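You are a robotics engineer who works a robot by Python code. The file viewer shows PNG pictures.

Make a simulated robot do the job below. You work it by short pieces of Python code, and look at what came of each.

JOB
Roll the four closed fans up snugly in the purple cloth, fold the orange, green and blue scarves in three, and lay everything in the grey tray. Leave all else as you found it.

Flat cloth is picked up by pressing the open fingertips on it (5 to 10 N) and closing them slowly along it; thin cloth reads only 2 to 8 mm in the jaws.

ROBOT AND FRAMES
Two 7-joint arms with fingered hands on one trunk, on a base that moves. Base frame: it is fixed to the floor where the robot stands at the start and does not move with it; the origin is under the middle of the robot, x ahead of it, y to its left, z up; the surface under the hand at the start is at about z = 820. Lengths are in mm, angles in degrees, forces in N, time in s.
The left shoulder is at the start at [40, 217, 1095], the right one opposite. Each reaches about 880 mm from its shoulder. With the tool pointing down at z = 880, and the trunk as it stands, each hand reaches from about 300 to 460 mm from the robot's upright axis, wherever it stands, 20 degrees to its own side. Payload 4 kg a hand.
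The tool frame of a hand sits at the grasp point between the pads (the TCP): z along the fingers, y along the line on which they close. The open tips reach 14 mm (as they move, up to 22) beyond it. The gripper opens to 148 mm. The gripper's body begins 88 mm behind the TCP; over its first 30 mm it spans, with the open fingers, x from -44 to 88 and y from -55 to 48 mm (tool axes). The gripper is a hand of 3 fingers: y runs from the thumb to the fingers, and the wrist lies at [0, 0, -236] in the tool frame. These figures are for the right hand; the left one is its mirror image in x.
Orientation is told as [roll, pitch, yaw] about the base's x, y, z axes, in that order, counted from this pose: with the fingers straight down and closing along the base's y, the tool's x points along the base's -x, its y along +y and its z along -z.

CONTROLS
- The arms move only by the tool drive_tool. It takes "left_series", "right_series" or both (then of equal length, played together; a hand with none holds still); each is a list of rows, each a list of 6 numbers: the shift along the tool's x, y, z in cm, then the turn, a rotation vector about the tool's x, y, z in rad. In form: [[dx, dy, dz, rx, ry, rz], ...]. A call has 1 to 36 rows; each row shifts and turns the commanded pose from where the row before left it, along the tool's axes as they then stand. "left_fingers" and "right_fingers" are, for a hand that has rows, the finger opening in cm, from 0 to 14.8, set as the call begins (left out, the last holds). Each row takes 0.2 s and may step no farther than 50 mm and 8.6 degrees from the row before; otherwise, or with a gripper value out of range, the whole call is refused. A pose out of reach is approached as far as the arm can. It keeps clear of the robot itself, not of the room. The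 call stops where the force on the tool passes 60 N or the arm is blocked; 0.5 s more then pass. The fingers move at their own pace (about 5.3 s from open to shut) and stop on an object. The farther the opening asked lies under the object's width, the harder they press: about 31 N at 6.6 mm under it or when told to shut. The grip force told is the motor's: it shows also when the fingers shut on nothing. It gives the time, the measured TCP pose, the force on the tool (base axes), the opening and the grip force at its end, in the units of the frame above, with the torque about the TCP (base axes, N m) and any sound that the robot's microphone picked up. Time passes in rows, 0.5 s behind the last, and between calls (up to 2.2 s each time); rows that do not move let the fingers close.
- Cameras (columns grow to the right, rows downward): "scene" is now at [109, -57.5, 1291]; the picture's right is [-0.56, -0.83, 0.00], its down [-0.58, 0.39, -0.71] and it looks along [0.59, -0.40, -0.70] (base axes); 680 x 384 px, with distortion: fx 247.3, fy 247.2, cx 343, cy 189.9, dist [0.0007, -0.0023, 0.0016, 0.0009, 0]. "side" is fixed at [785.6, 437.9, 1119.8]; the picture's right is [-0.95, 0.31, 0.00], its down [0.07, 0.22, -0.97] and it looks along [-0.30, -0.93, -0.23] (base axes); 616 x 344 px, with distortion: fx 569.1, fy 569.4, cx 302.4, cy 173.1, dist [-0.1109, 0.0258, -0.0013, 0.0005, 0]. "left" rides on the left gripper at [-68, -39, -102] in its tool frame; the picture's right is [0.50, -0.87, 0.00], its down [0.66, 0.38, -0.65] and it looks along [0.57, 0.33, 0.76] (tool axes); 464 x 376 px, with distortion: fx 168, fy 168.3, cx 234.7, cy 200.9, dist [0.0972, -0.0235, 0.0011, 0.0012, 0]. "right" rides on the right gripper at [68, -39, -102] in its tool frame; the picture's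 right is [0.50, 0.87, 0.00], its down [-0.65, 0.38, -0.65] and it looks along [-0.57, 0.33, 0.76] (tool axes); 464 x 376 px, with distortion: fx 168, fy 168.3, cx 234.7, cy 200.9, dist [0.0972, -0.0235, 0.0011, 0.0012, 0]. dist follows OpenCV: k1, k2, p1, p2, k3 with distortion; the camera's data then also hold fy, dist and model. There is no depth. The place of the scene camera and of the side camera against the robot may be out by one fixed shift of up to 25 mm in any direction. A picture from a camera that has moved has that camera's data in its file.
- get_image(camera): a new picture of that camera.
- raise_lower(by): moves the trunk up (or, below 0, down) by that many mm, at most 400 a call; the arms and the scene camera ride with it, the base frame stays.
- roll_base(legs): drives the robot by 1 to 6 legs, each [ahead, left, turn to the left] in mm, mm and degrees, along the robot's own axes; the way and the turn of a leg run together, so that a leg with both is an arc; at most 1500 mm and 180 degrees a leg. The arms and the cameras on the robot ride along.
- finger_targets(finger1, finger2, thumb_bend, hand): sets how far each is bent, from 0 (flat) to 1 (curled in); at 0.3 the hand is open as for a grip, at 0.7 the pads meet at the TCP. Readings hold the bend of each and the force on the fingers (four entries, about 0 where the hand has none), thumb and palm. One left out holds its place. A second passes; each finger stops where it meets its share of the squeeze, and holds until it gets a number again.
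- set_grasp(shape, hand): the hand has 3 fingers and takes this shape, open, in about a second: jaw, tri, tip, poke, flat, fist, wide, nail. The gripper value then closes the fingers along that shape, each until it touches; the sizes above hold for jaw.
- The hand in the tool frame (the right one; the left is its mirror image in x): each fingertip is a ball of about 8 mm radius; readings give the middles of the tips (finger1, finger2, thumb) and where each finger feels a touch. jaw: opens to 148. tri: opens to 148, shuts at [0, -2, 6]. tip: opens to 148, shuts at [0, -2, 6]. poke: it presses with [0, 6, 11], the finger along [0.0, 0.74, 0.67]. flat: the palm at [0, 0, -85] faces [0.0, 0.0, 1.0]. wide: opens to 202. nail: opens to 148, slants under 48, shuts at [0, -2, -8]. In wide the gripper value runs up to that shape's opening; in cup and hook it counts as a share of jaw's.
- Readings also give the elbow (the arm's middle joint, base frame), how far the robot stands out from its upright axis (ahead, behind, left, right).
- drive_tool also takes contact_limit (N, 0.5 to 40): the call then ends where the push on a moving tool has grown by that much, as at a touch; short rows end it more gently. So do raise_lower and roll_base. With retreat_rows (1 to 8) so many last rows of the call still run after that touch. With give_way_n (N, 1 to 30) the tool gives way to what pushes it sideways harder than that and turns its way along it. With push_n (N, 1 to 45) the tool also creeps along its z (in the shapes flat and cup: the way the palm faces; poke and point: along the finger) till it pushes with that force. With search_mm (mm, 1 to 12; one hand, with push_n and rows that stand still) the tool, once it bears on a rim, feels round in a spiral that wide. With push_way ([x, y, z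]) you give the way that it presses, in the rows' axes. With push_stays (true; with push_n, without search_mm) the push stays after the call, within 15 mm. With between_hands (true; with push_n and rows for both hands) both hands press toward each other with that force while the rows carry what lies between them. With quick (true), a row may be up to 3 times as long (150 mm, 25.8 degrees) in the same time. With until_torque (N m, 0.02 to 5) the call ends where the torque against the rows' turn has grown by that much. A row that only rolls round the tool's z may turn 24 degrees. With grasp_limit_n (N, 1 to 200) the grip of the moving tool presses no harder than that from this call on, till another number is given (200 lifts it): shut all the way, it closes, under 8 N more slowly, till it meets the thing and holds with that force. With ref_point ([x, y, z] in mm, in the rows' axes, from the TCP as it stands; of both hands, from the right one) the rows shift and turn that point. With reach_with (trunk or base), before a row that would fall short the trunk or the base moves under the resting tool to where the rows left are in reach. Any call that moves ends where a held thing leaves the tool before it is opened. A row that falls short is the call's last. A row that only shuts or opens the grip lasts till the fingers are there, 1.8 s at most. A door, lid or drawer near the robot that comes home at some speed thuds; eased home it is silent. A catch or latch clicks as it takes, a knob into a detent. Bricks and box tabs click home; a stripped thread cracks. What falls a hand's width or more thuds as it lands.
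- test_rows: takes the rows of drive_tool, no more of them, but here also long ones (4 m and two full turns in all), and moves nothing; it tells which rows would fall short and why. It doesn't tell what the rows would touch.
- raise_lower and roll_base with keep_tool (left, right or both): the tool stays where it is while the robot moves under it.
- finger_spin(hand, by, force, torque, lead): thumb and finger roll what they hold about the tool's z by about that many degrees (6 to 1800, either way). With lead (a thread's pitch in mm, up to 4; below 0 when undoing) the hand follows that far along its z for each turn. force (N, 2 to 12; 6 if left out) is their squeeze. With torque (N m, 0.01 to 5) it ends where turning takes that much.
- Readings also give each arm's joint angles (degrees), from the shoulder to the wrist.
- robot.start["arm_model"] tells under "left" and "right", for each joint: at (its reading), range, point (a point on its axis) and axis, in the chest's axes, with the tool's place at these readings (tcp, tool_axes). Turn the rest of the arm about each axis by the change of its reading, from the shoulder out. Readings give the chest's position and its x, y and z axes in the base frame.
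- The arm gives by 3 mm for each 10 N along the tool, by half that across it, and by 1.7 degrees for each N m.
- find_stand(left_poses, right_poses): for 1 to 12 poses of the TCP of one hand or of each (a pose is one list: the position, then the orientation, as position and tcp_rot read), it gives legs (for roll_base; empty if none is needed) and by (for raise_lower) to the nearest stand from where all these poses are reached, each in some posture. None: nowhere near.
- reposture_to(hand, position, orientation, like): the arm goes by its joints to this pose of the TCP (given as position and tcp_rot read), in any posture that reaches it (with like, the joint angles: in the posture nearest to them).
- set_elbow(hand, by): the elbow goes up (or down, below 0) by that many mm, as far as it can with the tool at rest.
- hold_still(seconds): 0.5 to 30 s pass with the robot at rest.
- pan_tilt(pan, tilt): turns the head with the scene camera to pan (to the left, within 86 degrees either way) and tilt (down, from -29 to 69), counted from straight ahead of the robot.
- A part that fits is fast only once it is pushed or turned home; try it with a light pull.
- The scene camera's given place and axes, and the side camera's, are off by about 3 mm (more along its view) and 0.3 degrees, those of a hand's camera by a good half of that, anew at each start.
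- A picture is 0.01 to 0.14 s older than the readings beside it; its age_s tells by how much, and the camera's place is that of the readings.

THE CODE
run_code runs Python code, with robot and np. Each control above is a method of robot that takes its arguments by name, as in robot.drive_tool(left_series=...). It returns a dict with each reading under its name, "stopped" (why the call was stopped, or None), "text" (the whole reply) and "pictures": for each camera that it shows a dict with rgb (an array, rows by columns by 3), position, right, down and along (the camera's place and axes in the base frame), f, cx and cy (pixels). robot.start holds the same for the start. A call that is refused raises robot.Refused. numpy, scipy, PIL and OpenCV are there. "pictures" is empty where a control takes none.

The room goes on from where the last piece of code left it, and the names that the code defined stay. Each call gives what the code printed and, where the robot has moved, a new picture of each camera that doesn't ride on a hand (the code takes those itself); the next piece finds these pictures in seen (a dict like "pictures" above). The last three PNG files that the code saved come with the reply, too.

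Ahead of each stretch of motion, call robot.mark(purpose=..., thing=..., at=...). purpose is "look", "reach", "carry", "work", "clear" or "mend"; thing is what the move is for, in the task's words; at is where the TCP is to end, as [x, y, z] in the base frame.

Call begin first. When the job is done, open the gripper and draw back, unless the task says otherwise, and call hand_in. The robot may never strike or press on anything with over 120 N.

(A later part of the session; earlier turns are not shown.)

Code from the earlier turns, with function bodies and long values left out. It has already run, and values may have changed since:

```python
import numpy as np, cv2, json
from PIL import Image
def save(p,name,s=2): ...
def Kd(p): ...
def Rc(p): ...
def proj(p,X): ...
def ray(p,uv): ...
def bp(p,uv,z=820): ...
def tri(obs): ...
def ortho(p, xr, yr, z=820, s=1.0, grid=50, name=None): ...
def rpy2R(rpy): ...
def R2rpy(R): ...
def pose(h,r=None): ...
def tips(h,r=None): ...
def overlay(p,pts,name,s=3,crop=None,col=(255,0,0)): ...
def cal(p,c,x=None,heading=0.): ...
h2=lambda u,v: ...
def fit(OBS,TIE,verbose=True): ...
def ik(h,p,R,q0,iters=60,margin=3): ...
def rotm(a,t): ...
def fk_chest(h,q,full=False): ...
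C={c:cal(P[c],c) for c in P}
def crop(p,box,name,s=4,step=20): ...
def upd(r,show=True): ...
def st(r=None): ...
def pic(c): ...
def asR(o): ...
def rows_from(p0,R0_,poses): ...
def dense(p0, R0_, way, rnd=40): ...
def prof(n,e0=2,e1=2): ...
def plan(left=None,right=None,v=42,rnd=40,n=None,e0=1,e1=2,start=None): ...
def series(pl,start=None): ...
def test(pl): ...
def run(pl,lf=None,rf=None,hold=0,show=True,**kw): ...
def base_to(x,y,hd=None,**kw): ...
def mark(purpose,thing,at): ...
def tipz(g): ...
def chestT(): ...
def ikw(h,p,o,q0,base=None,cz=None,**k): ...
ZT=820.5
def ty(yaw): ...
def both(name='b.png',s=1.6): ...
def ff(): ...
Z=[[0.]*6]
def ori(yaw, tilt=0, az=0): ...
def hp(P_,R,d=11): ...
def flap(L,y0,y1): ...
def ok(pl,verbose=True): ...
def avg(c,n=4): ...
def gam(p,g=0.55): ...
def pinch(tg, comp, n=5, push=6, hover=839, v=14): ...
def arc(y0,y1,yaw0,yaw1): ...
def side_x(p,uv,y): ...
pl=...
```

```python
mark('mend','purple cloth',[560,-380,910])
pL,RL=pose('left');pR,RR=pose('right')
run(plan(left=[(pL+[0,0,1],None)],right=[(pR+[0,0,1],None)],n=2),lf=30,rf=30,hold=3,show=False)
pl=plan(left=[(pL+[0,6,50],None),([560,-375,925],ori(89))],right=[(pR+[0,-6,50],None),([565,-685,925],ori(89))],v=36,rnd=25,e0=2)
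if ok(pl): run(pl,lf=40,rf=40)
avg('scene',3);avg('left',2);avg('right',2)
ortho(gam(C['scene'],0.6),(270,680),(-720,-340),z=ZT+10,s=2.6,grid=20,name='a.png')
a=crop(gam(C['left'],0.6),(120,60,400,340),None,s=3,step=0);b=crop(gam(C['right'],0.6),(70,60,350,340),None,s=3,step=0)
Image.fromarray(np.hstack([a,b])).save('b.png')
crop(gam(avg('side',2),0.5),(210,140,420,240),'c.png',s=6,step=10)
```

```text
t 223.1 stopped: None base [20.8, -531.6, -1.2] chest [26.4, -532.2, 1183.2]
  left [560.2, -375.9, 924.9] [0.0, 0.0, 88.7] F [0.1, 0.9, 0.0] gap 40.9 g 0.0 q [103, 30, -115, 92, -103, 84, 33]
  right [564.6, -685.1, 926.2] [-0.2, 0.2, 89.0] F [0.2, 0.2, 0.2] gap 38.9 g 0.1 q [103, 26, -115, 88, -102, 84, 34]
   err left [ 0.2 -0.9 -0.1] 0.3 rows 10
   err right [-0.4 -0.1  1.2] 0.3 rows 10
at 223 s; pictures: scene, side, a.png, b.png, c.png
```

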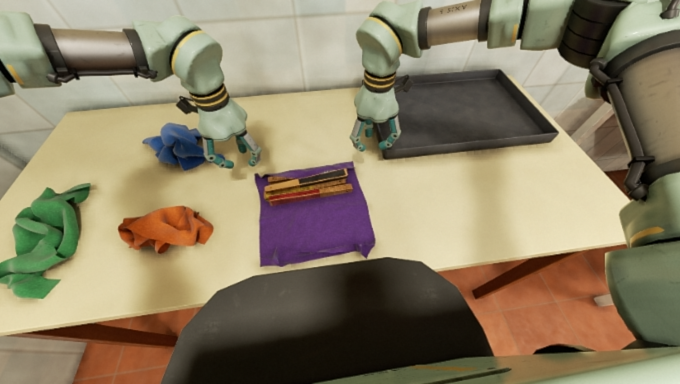

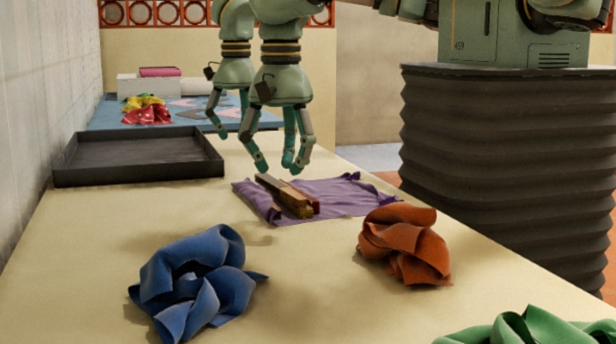

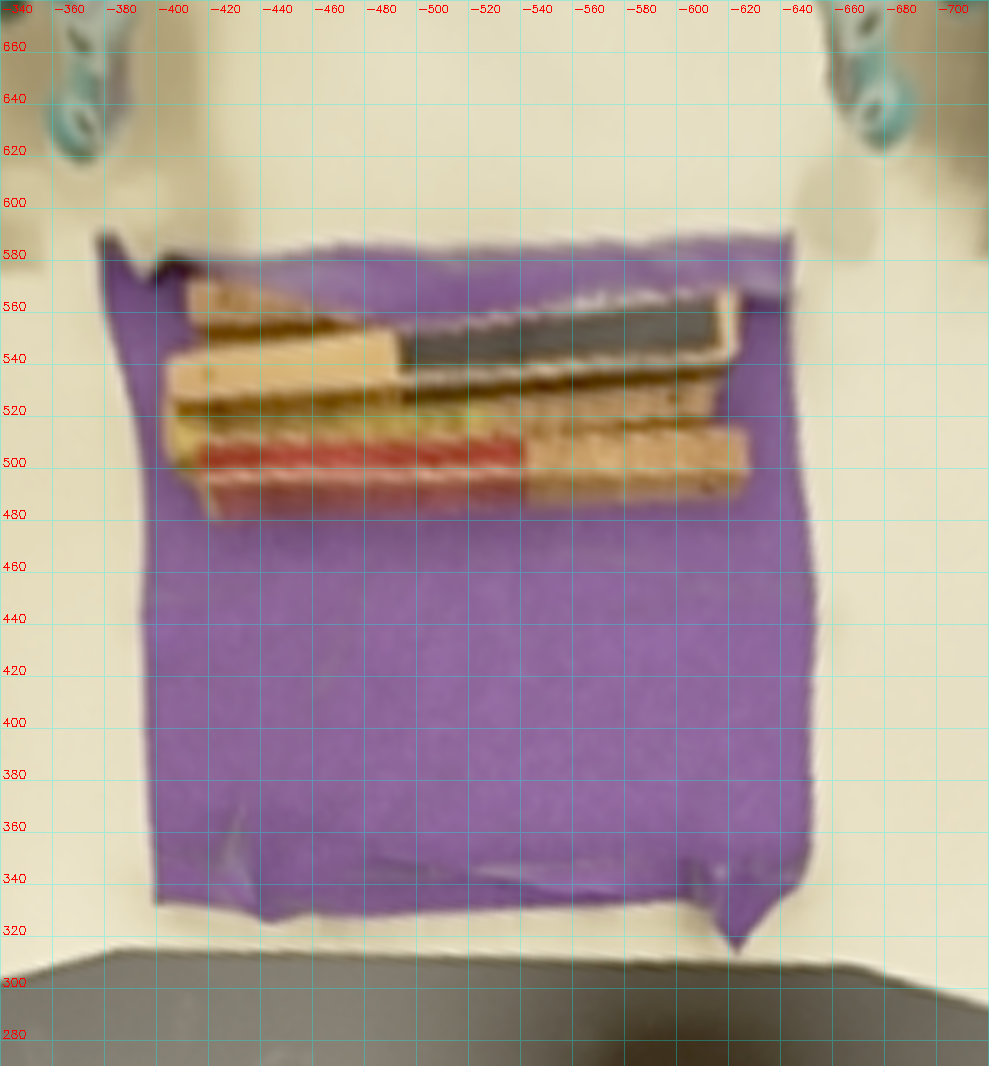

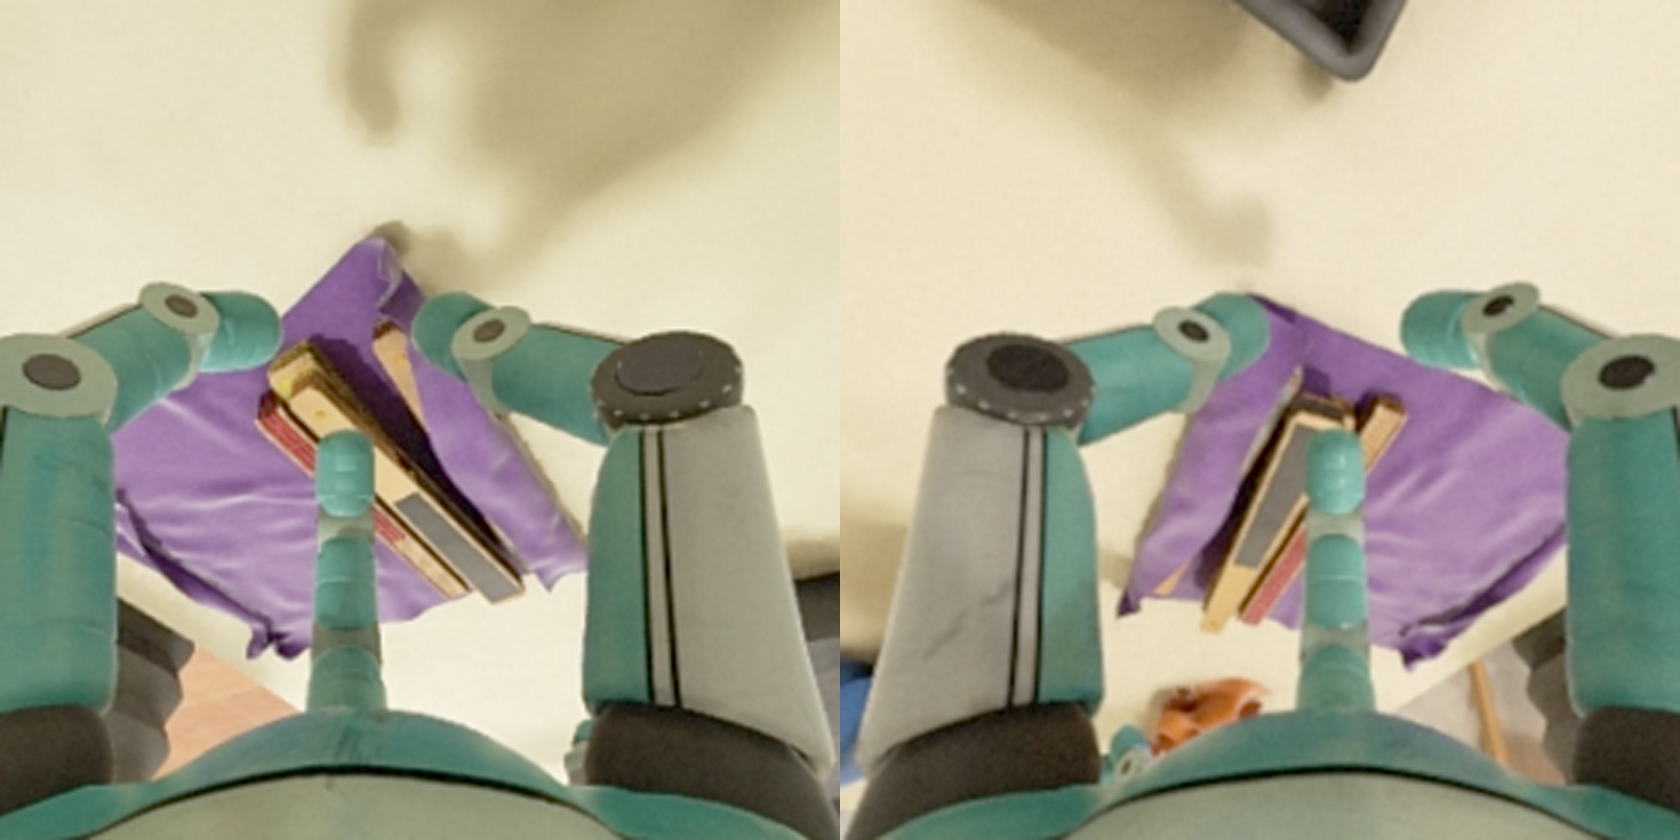

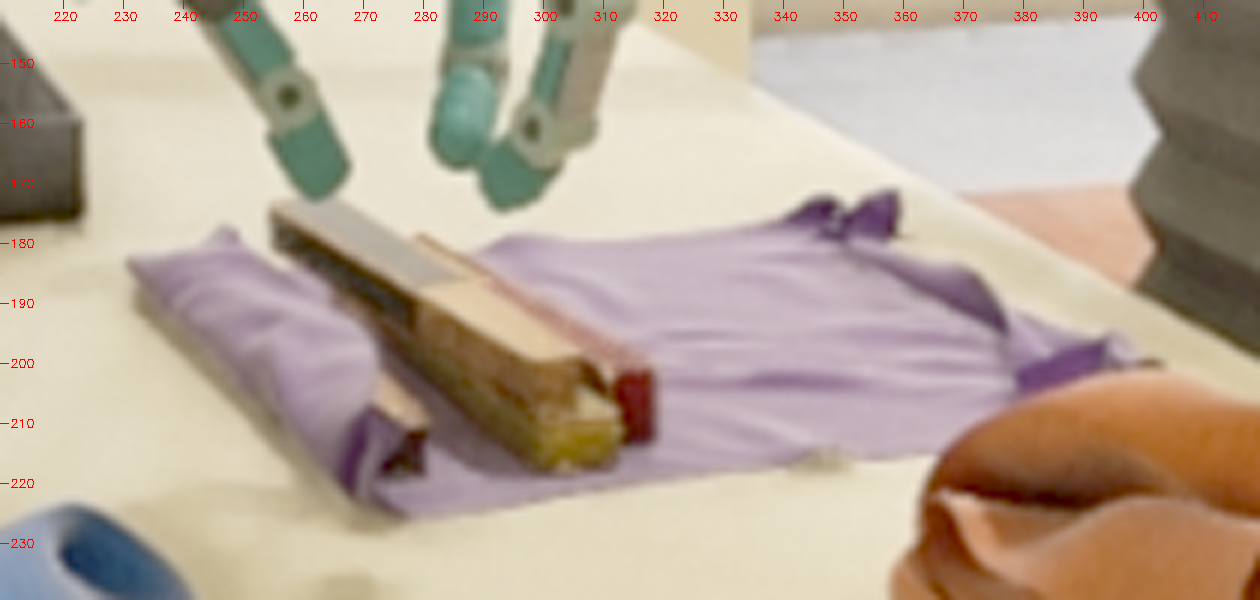

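```python
V={'l1':C['left'],'r1':C['right'],'s1':C['scene'],'d1':C['side']}
mark('mend','purple cloth',[610,-395,885])
pl=plan(left=[([612,-400,885],ori(89))],right=[([600,-645,890],ori(89))],v=25)
if ok(pl): run(pl,show=False)
V['l2']=avg('left',3);V['r2']=avg('right',3);V['d2']=avg('side',3)
a=crop(gam(V['l2'],0.6),(170,120,320,290),None,s=5,step=10);b=crop(gam(V['r2'],0.6),(150,120,300,290),None,s=5,step=10)
Image.fromarray(np.hstack([a,b])).save('a.png')
a=crop(gam(V['l1'],0.6),(205,125,285,205),None,s=9,step=10);b=crop(gam(V['r1'],0.6),(175,140,255,220),None,s=9,step=10)
Image.fromarray(np.hstack([a,b])).save('b.png')
crop(gam(V['d1'],0.5),(220,165,300,232),'c.png',s=13,step=10)
```

```text
at 224 s; pictures: scene, side, a.png, b.png, c.png
```

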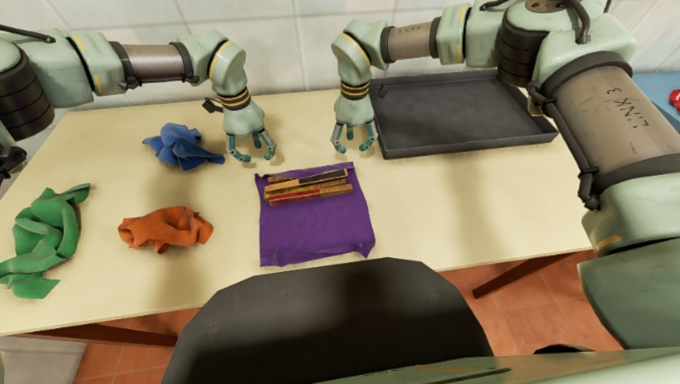

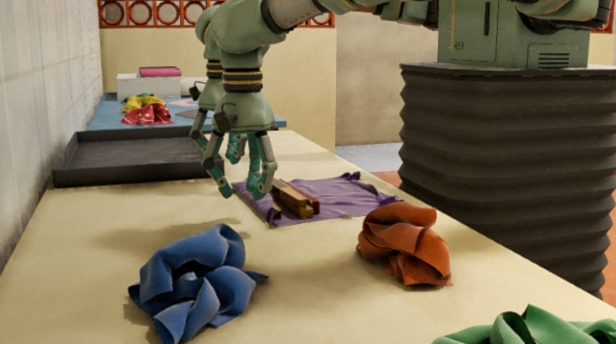

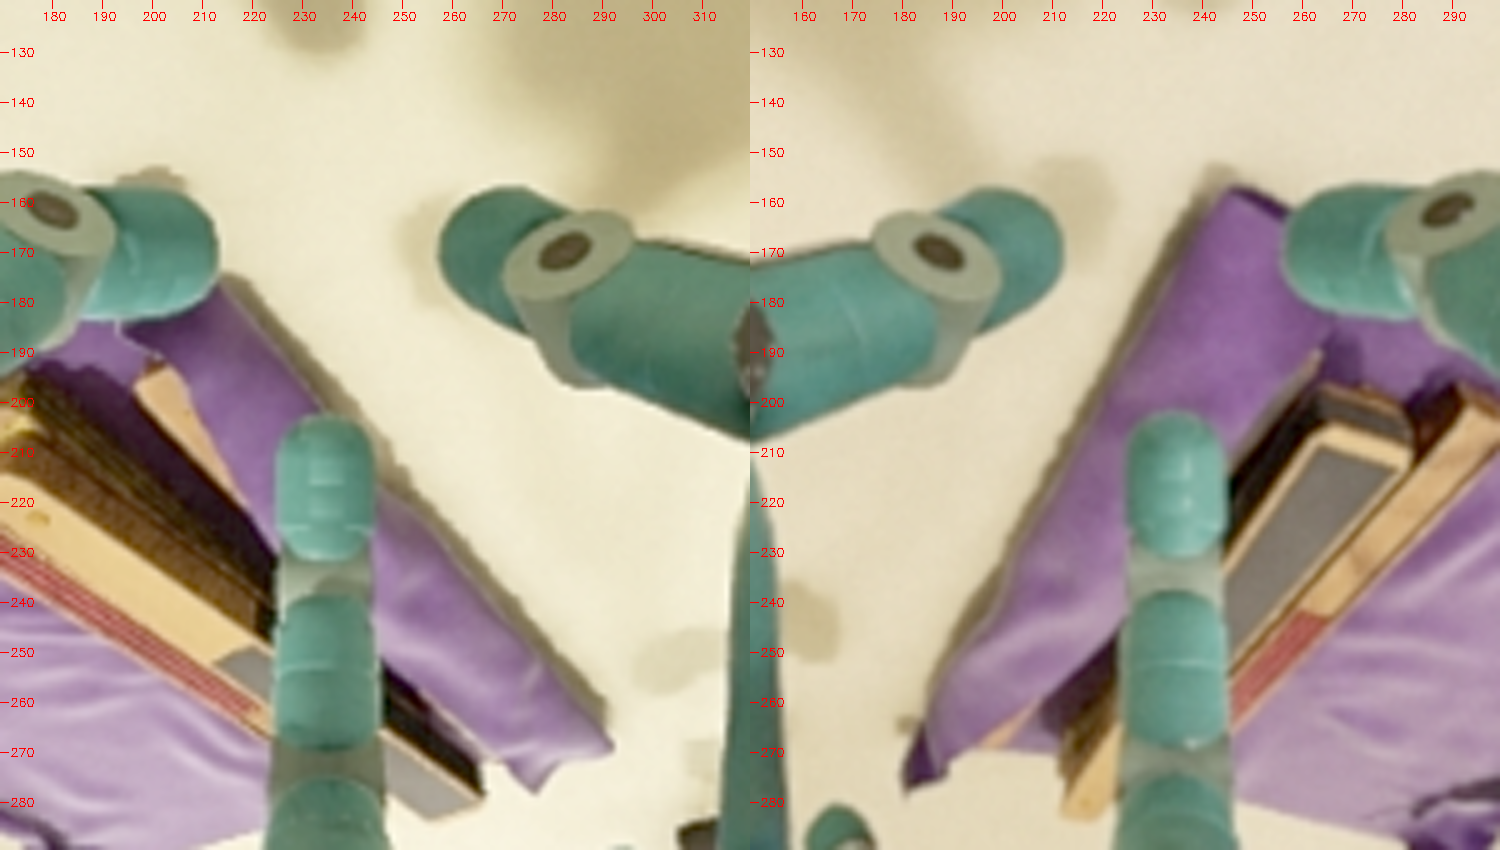

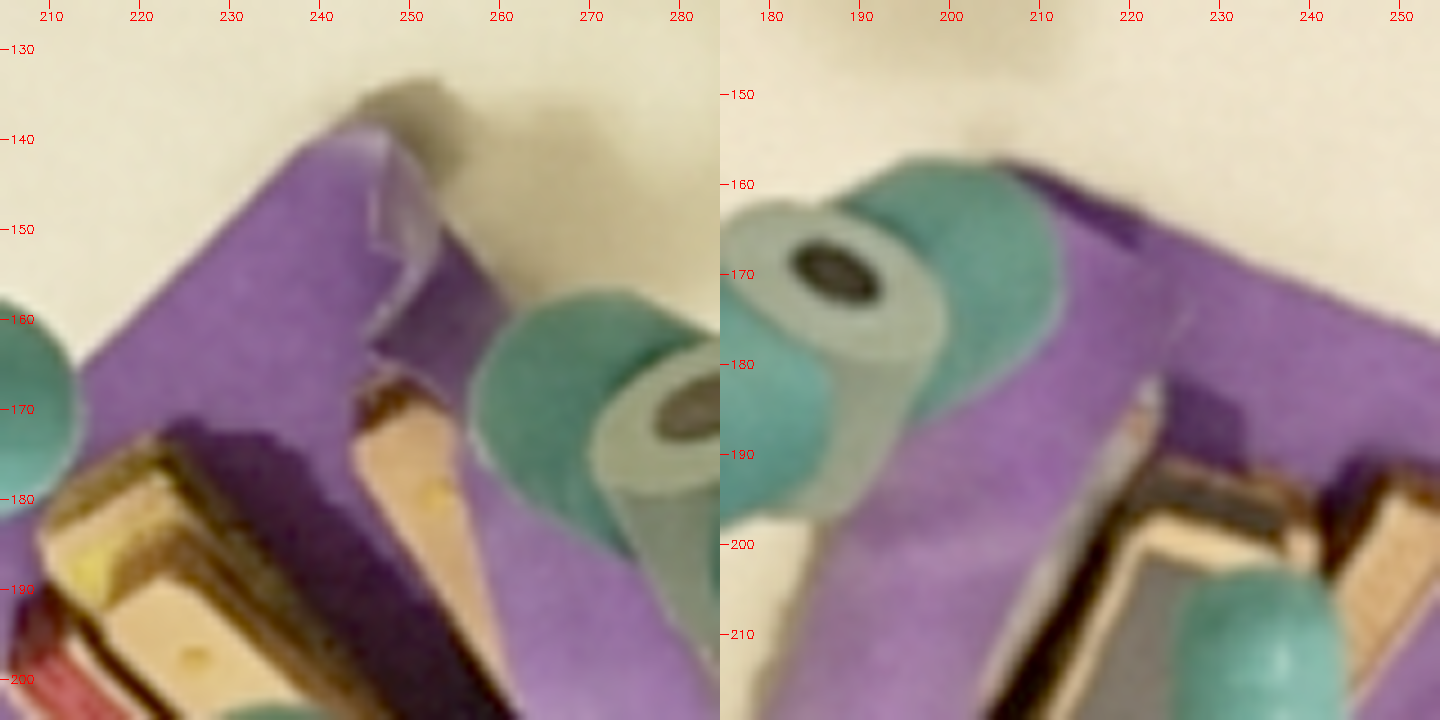

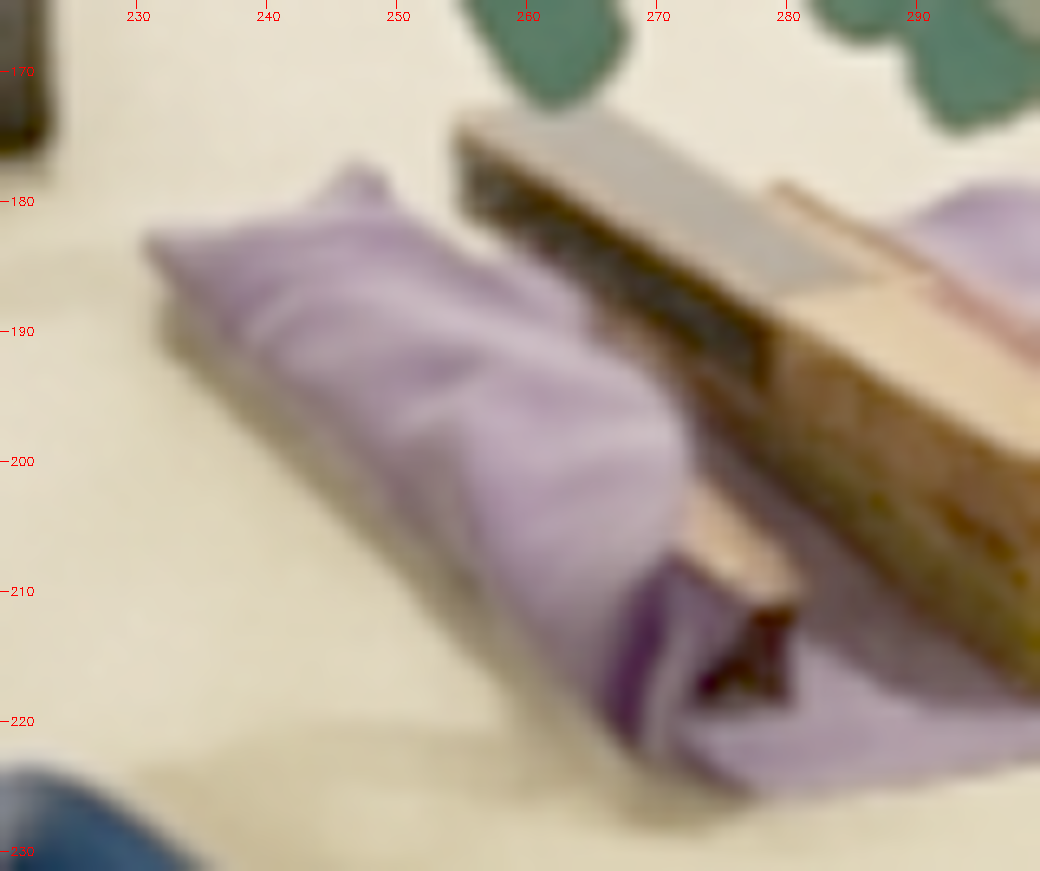

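```python
print('R corner',tri([(V['r1'],(226.5,173.5)),(V['d1'],(247,177)),(V['l2'],(276.5,278))]))
print('R fold',tri([(V['r2'],(246,157)),(V['d1'],(230.5,182.5)),(V['l2'],(292,269))]))
print('L a',tri([(V['l1'],(246,152)),(V['r2'],(180.5,278.5))]))
print('L b',tri([(V['l1'],(245.5,163)),(V['l2'],(193.5,187))]))
print('L c',tri([(V['l1'],(246,138.5)),(V['r2'],(180.5,278.5))]))
print('L d',tri([(V['l1'],(245.5,163)),(V['d1'],(277,211))]))
print('white L top',tri([(V['l1'],(244,173)),(V['l2'],(196.5,196))]))
print('white R',tri([(V['r1'],(222.5,181)),(V['r2'],(263.5,190))]))
print('black R far top',tri([(V['r1'],(221,196.5)),(V['r2'],(265,204))]))
print('black R near top',tri([(V['r2'],(282,209)),(V['l2'],(256,283.5))]))
print('yellow L',tri([(V['l1'],(222.5,173.5)),(V['d1'],(298,211))]))
a=ortho(gam(V['l1'],0.6),(470,620),(-470,-360),z=838,s=5.5,grid=10);b=ortho(gam(V['r2'],0.6),(470,620),(-680,-570),z=838,s=5.5,grid=10)
Image.fromarray(np.hstack([a,b])).save('a.png')
```

```text
R corner (array([ 554.49658269, -644.09681255,  838.46079881]), [0.1, 0.4, 0.4])
R fold (array([ 587.05238075, -645.71374282,  828.8600463 ]), [0.4, 0.4, 0.6])
L a (array([ 569.53405811, -385.84754491,  847.75520085]), [1.9, 1.9])
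L b (array([ 559.500453  , -400.483995  ,  842.50081426]), [0.1, 0.1])
L c (array([ 571.65794948, -375.46193859,  842.504405  ]), [2.4, 2.4])
L d (array([ 558.97227718, -402.03646486,  839.16716891]), [0.2, 0.2])
white L top (array([ 549.1327069 , -415.94370525,  834.77526792]), [0.1, 0.1])
white R (array([ 553.4309562 , -628.58498732,  839.94606845]), [2.8, 2.8])
black R far top (array([ 550.00650071, -621.08738685,  858.66364041]), [0.2, 0.2])
black R near top (array([ 523.61019579, -619.38885598,  851.19767173]), [0.0, 0.0])
yellow L (array([ 524.74294944, -400.93820054,  836.25160453]), [0.3, 0.3])
at 224 s; pictures: a.png
```

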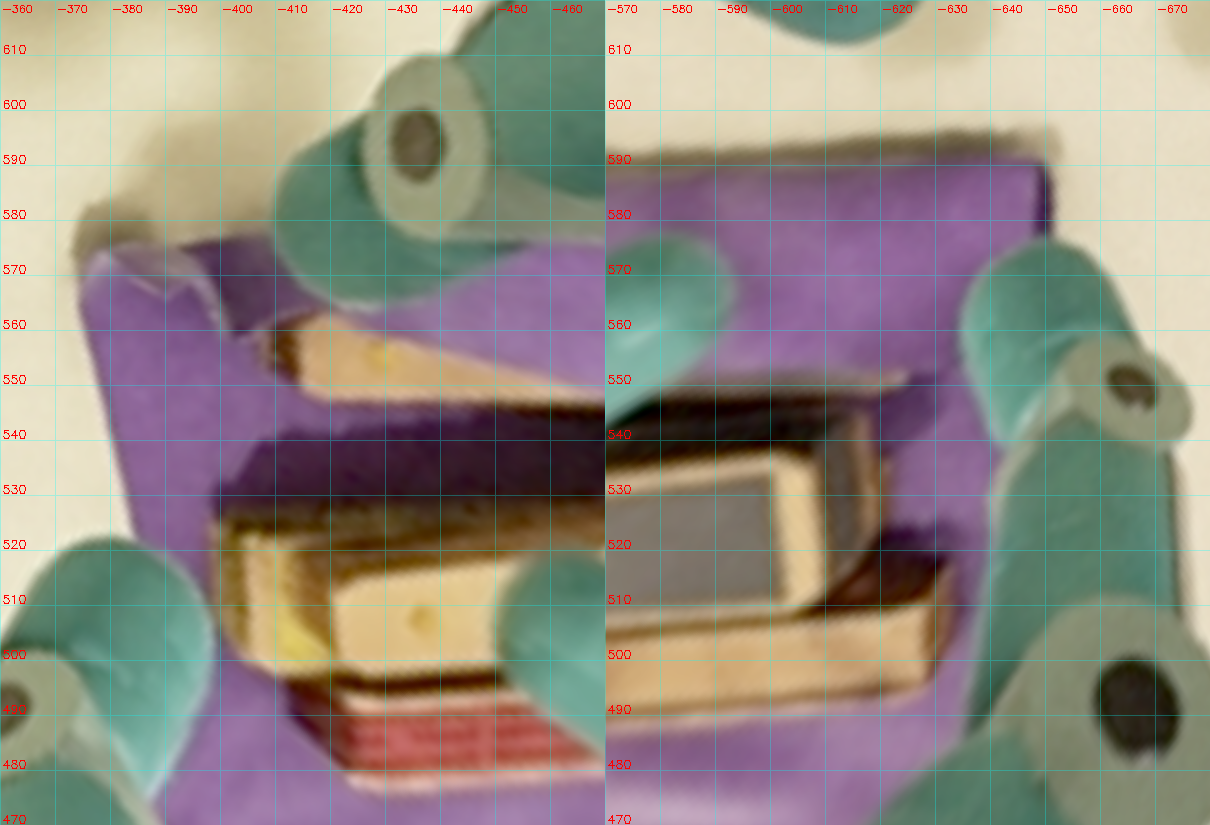

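```python
mark('mend','purple cloth',[569,-386,842])
pl=plan(left=[([569,-386,875],ori(149)),([569,-386,858],ori(149))],right=[([577,-599,885],ori(92)),([577,-599,862],ori(92))],v=40,rnd=10)
if ok(pl): run(pl,lf=32,rf=36,show=False)
run(plan(left=[([569,-386,841],ori(149))],right=[([577,-599,855],ori(92))],v=8),show=False)
upd(robot.drive_tool(right_series=Z*4,push_n=4));print(tips('left'),tips('right'))
both('a.png')
crop(gam(avg('side',2),0.5),(210,150,340,235),'c.png',s=8,step=10)
```

```text
t 229.4 stopped: None base [20.8, -531.6, -1.2] chest [26.0, -531.6, 1183.2]
  left [569.2, -385.9, 840.5] [-0.1, 0.3, 148.8] F [0.4, 0.2, 0.3] gap 31.9 g 0.0 q [91, 28, -112, 86, -111, 81, 95]
  right [576.6, -599.1, 853.5] [0.1, 0.3, 92.3] F [-0.1, 0.3, 4.4] gap 36.2 g 0.0 q [94, 12, -115, 76, -103, 80, 35]
[[ 545.29436302 -385.67208036  833.97094391]
 [ 580.77259858 -406.80896059  834.78770367]
 [ 581.02985472 -365.46162938  834.53866259]] [[ 564.88354299 -621.62039117  847.43727647]
 [ 563.18156953 -576.75316555  847.20200716]
 [ 602.35794346 -597.79689339  847.45349174]]
at 229 s; pictures: scene, side, a.png, c.png
```

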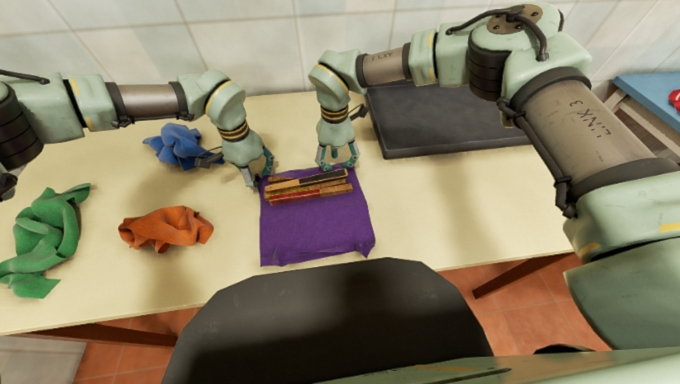

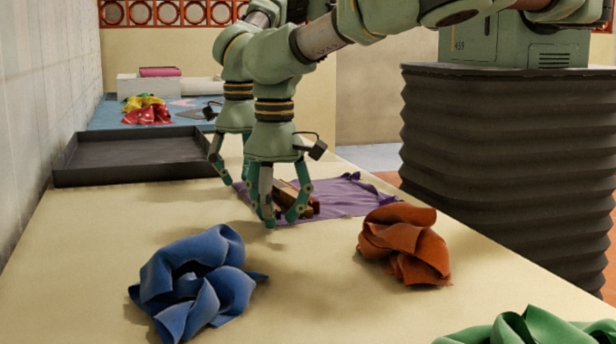

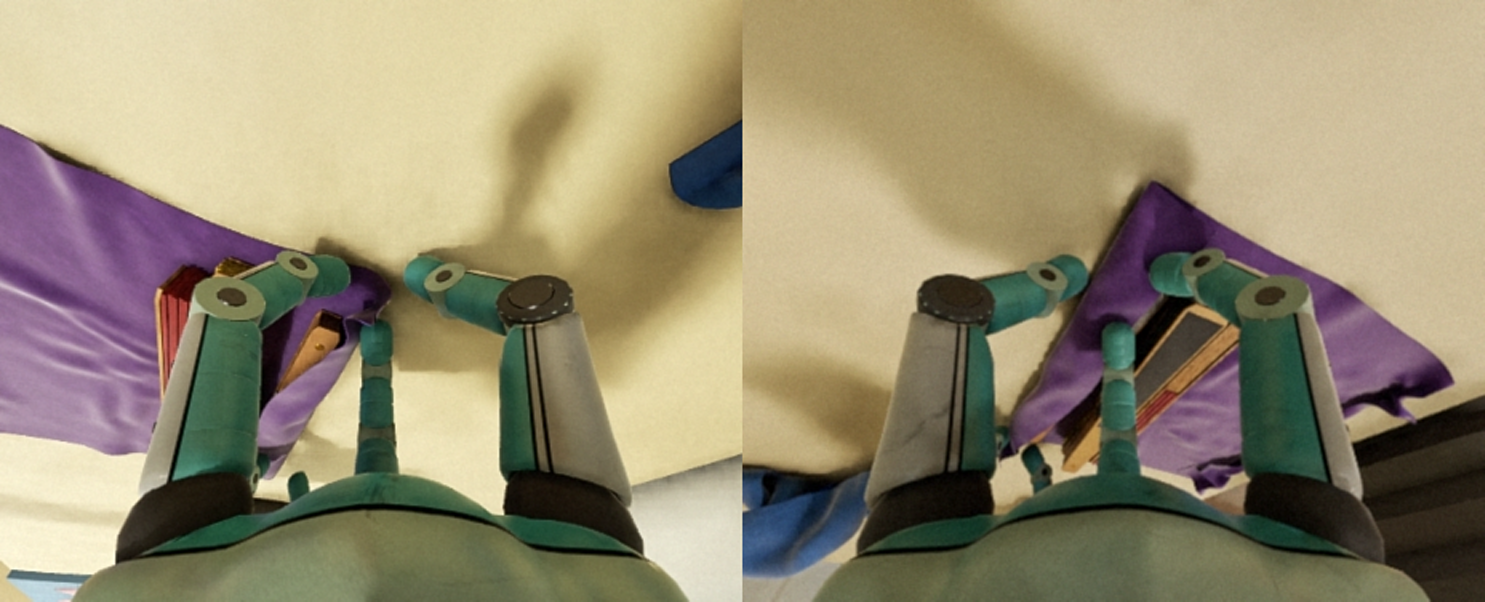

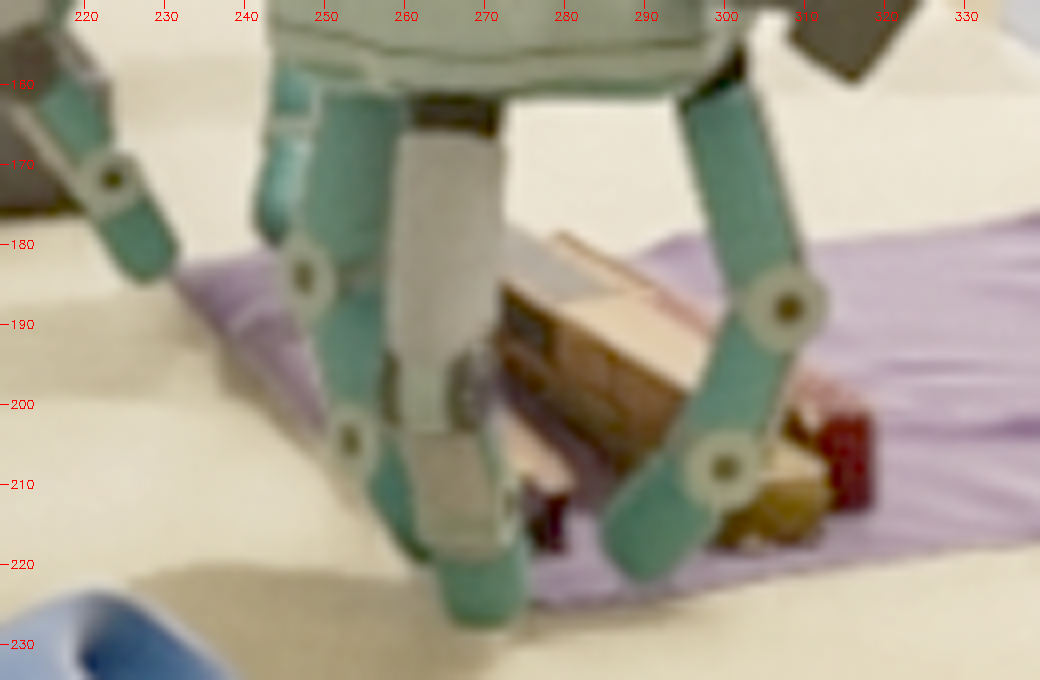

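```python
pL,_=pose('left');pR,_=pose('right')
r=run(plan(left=[(pL+[0,0,0.01],None)],right=[(pR+[-9,0,0],None)],n=6,e0=0,e1=0),lf=0,rf=0,hold=3,grasp_limit_n=30)
mark('work','purple cloth',[560,-392,868])
run(plan(left=[([562,-391,862],ori(149))],right=[([563,-599,880],ori(92))],v=7,e0=2))
both('a.png')
crop(gam(avg('side',2),0.5),(210,140,340,235),'c.png',s=8,step=10)
crop(gam(avg('scene',2),0.6),(235,120,395,220),'b.png',s=8)
```

```text
t 231.9 stopped: None base [20.8, -531.6, -1.2] chest [26.2, -531.7, 1183.2]
  left [569.3, -386.1, 840.5] [-0.1, 0.3, 148.8] F [0.4, 0.0, 0.2] gap 0.0 g 29.7 q [91, 28, -112, 86, -111, 81, 95]
  right [568.5, -598.7, 854.4] [0.0, 0.4, 92.3] F [1.4, -0.2, 5.1] gap 0.0 g 29.6 q [94, 13, -115, 79, -104, 80, 38]
   err left [ 0.1 -0.2 -0. ] 0.0 rows 9
   err right [0.9 0.4 0.9] 0.1 rows 9
t 233.7 stopped: None base [20.8, -531.6, -1.2] chest [26.6, -531.8, 1183.2]
  left [562.3, -390.8, 862.3] [0.1, -0.2, 149.4] F [0.2, 0.1, -0.2] gap 0.0 g 29.7 q [93, 28, -111, 89, -111, 84, 96]
  right [561.7, -598.8, 877.5] [0.1, 0.0, 91.8] F [0.8, 0.1, -0.4] gap 0.0 g 30.4 q [96, 14, -114, 82, -104, 81, 39]
   err left [0.3 0.2 0.3] 0.5 rows 6
   err right [-1.3  0.2 -2.5] 0.2 rows 6
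at 234 s; pictures: scene, side, a.png, c.png, b.png
```

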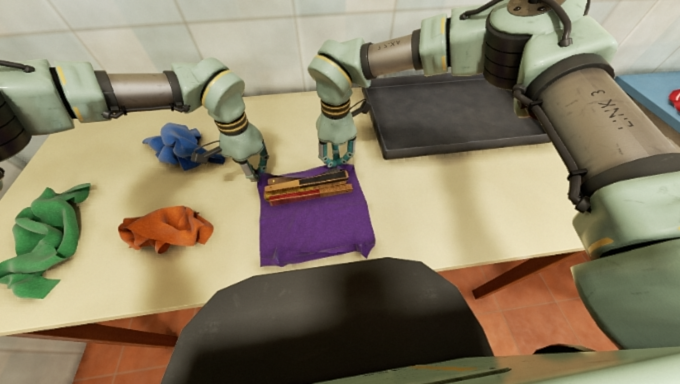

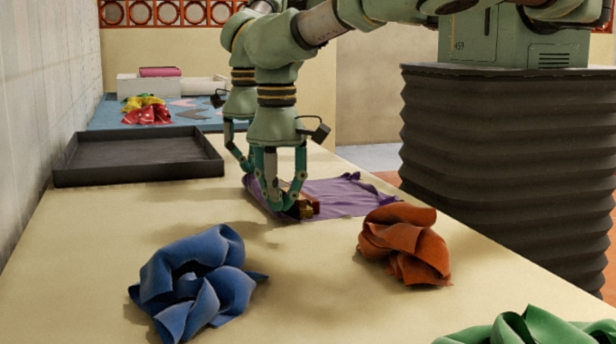

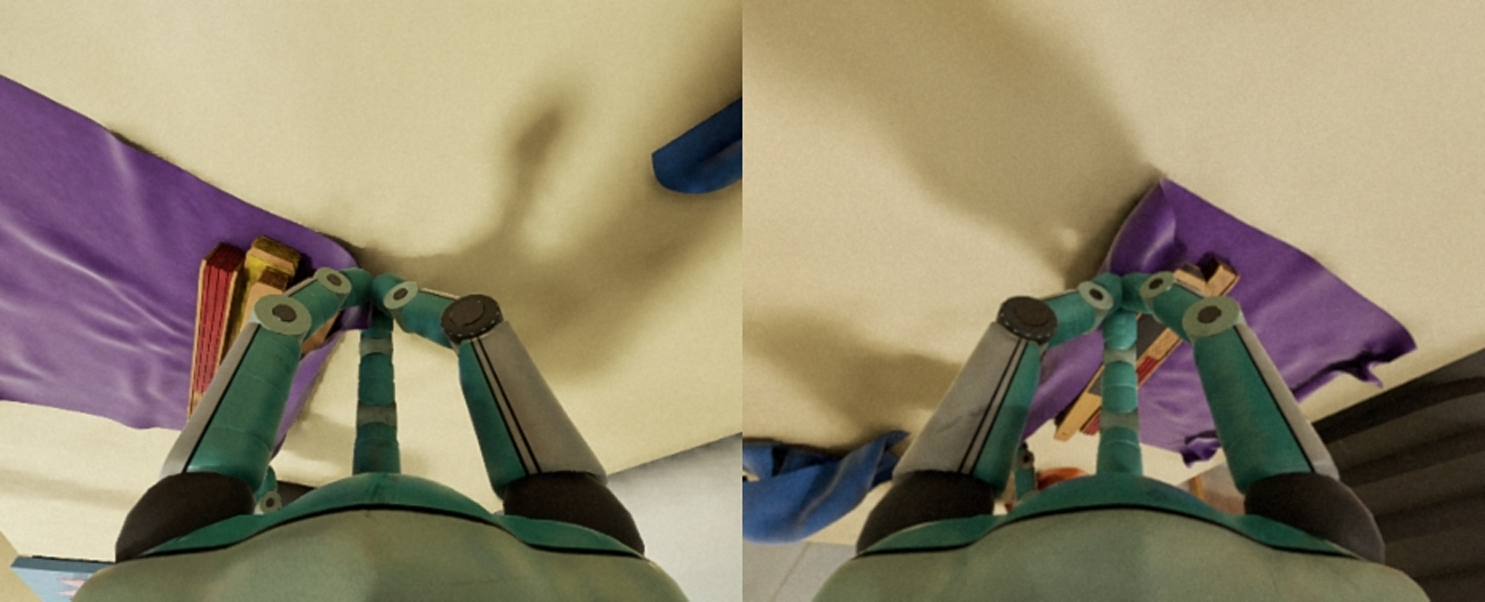

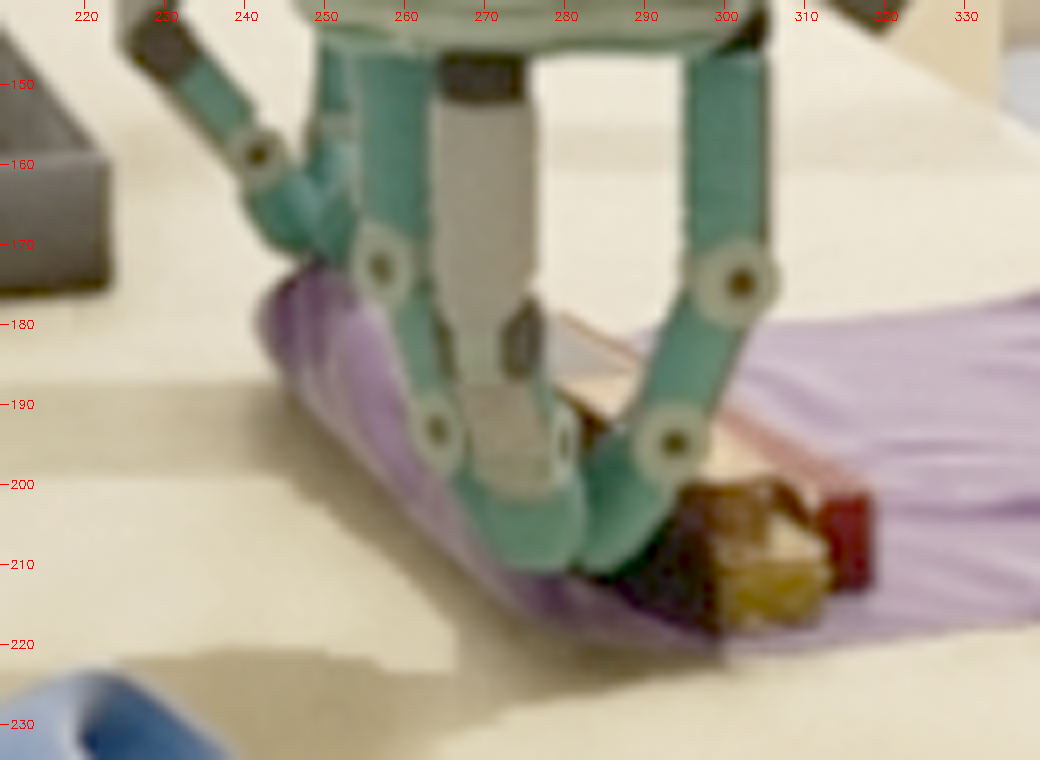

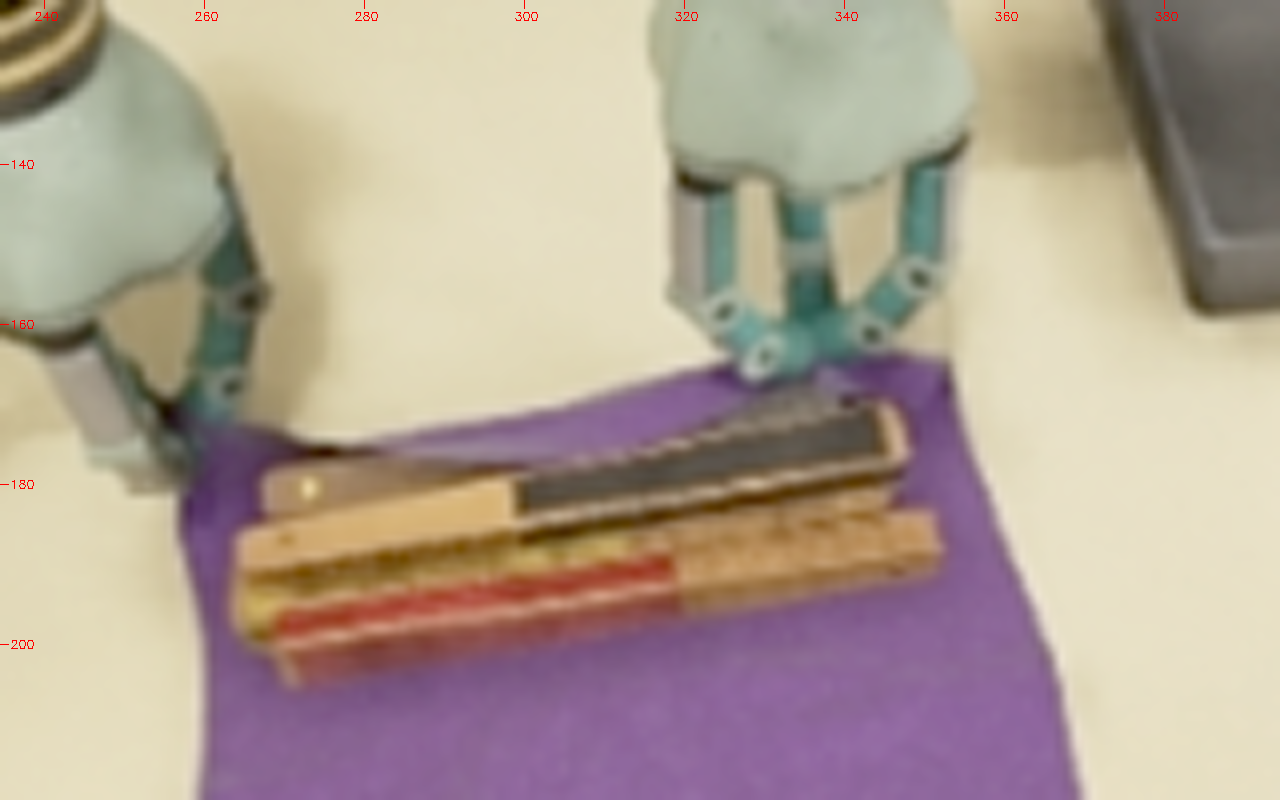

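```python
mark('work','purple cloth',[532,-394,897])
pl=plan(left=[([550,-393,882],ori(149)),([531,-394,896],ori(149))],right=[([555,-600,895],ori(92)),([538,-601,906],ori(92))],v=6,e0=2)
if ok(pl): run(pl)
def look3(sbox=(220,130,360,235),cbox=(235,120,395,230)):
    both('a.png')
    crop(gam(avg('side',3),0.45),sbox,'c.png',s=8,step=10)
    crop(gam(avg('scene',2),0.6),cbox,'b.png',s=7)
look3()
```

```text
t 236.4 stopped: None base [20.8, -531.6, -1.2] chest [26.5, -531.8, 1183.2]
  left [530.6, -394.0, 895.9] [0.1, -0.2, 148.8] F [0.1, -0.1, -0.8] gap 0.0 g 30.3 q [97, 31, -110, 98, -111, 86, 101]
  right [538.1, -601.1, 906.2] [0.1, 0.0, 91.8] F [0.8, -0.3, -0.3] gap 0.0 g 30.1 q [100, 17, -113, 90, -104, 83, 43]
   err left [-0.4  0.  -0.1] 0.3 rows 10
   err right [ 0.1 -0.1  0.2] 0.2 rows 10
at 236 s; pictures: scene, side, a.png, c.png, b.png
```

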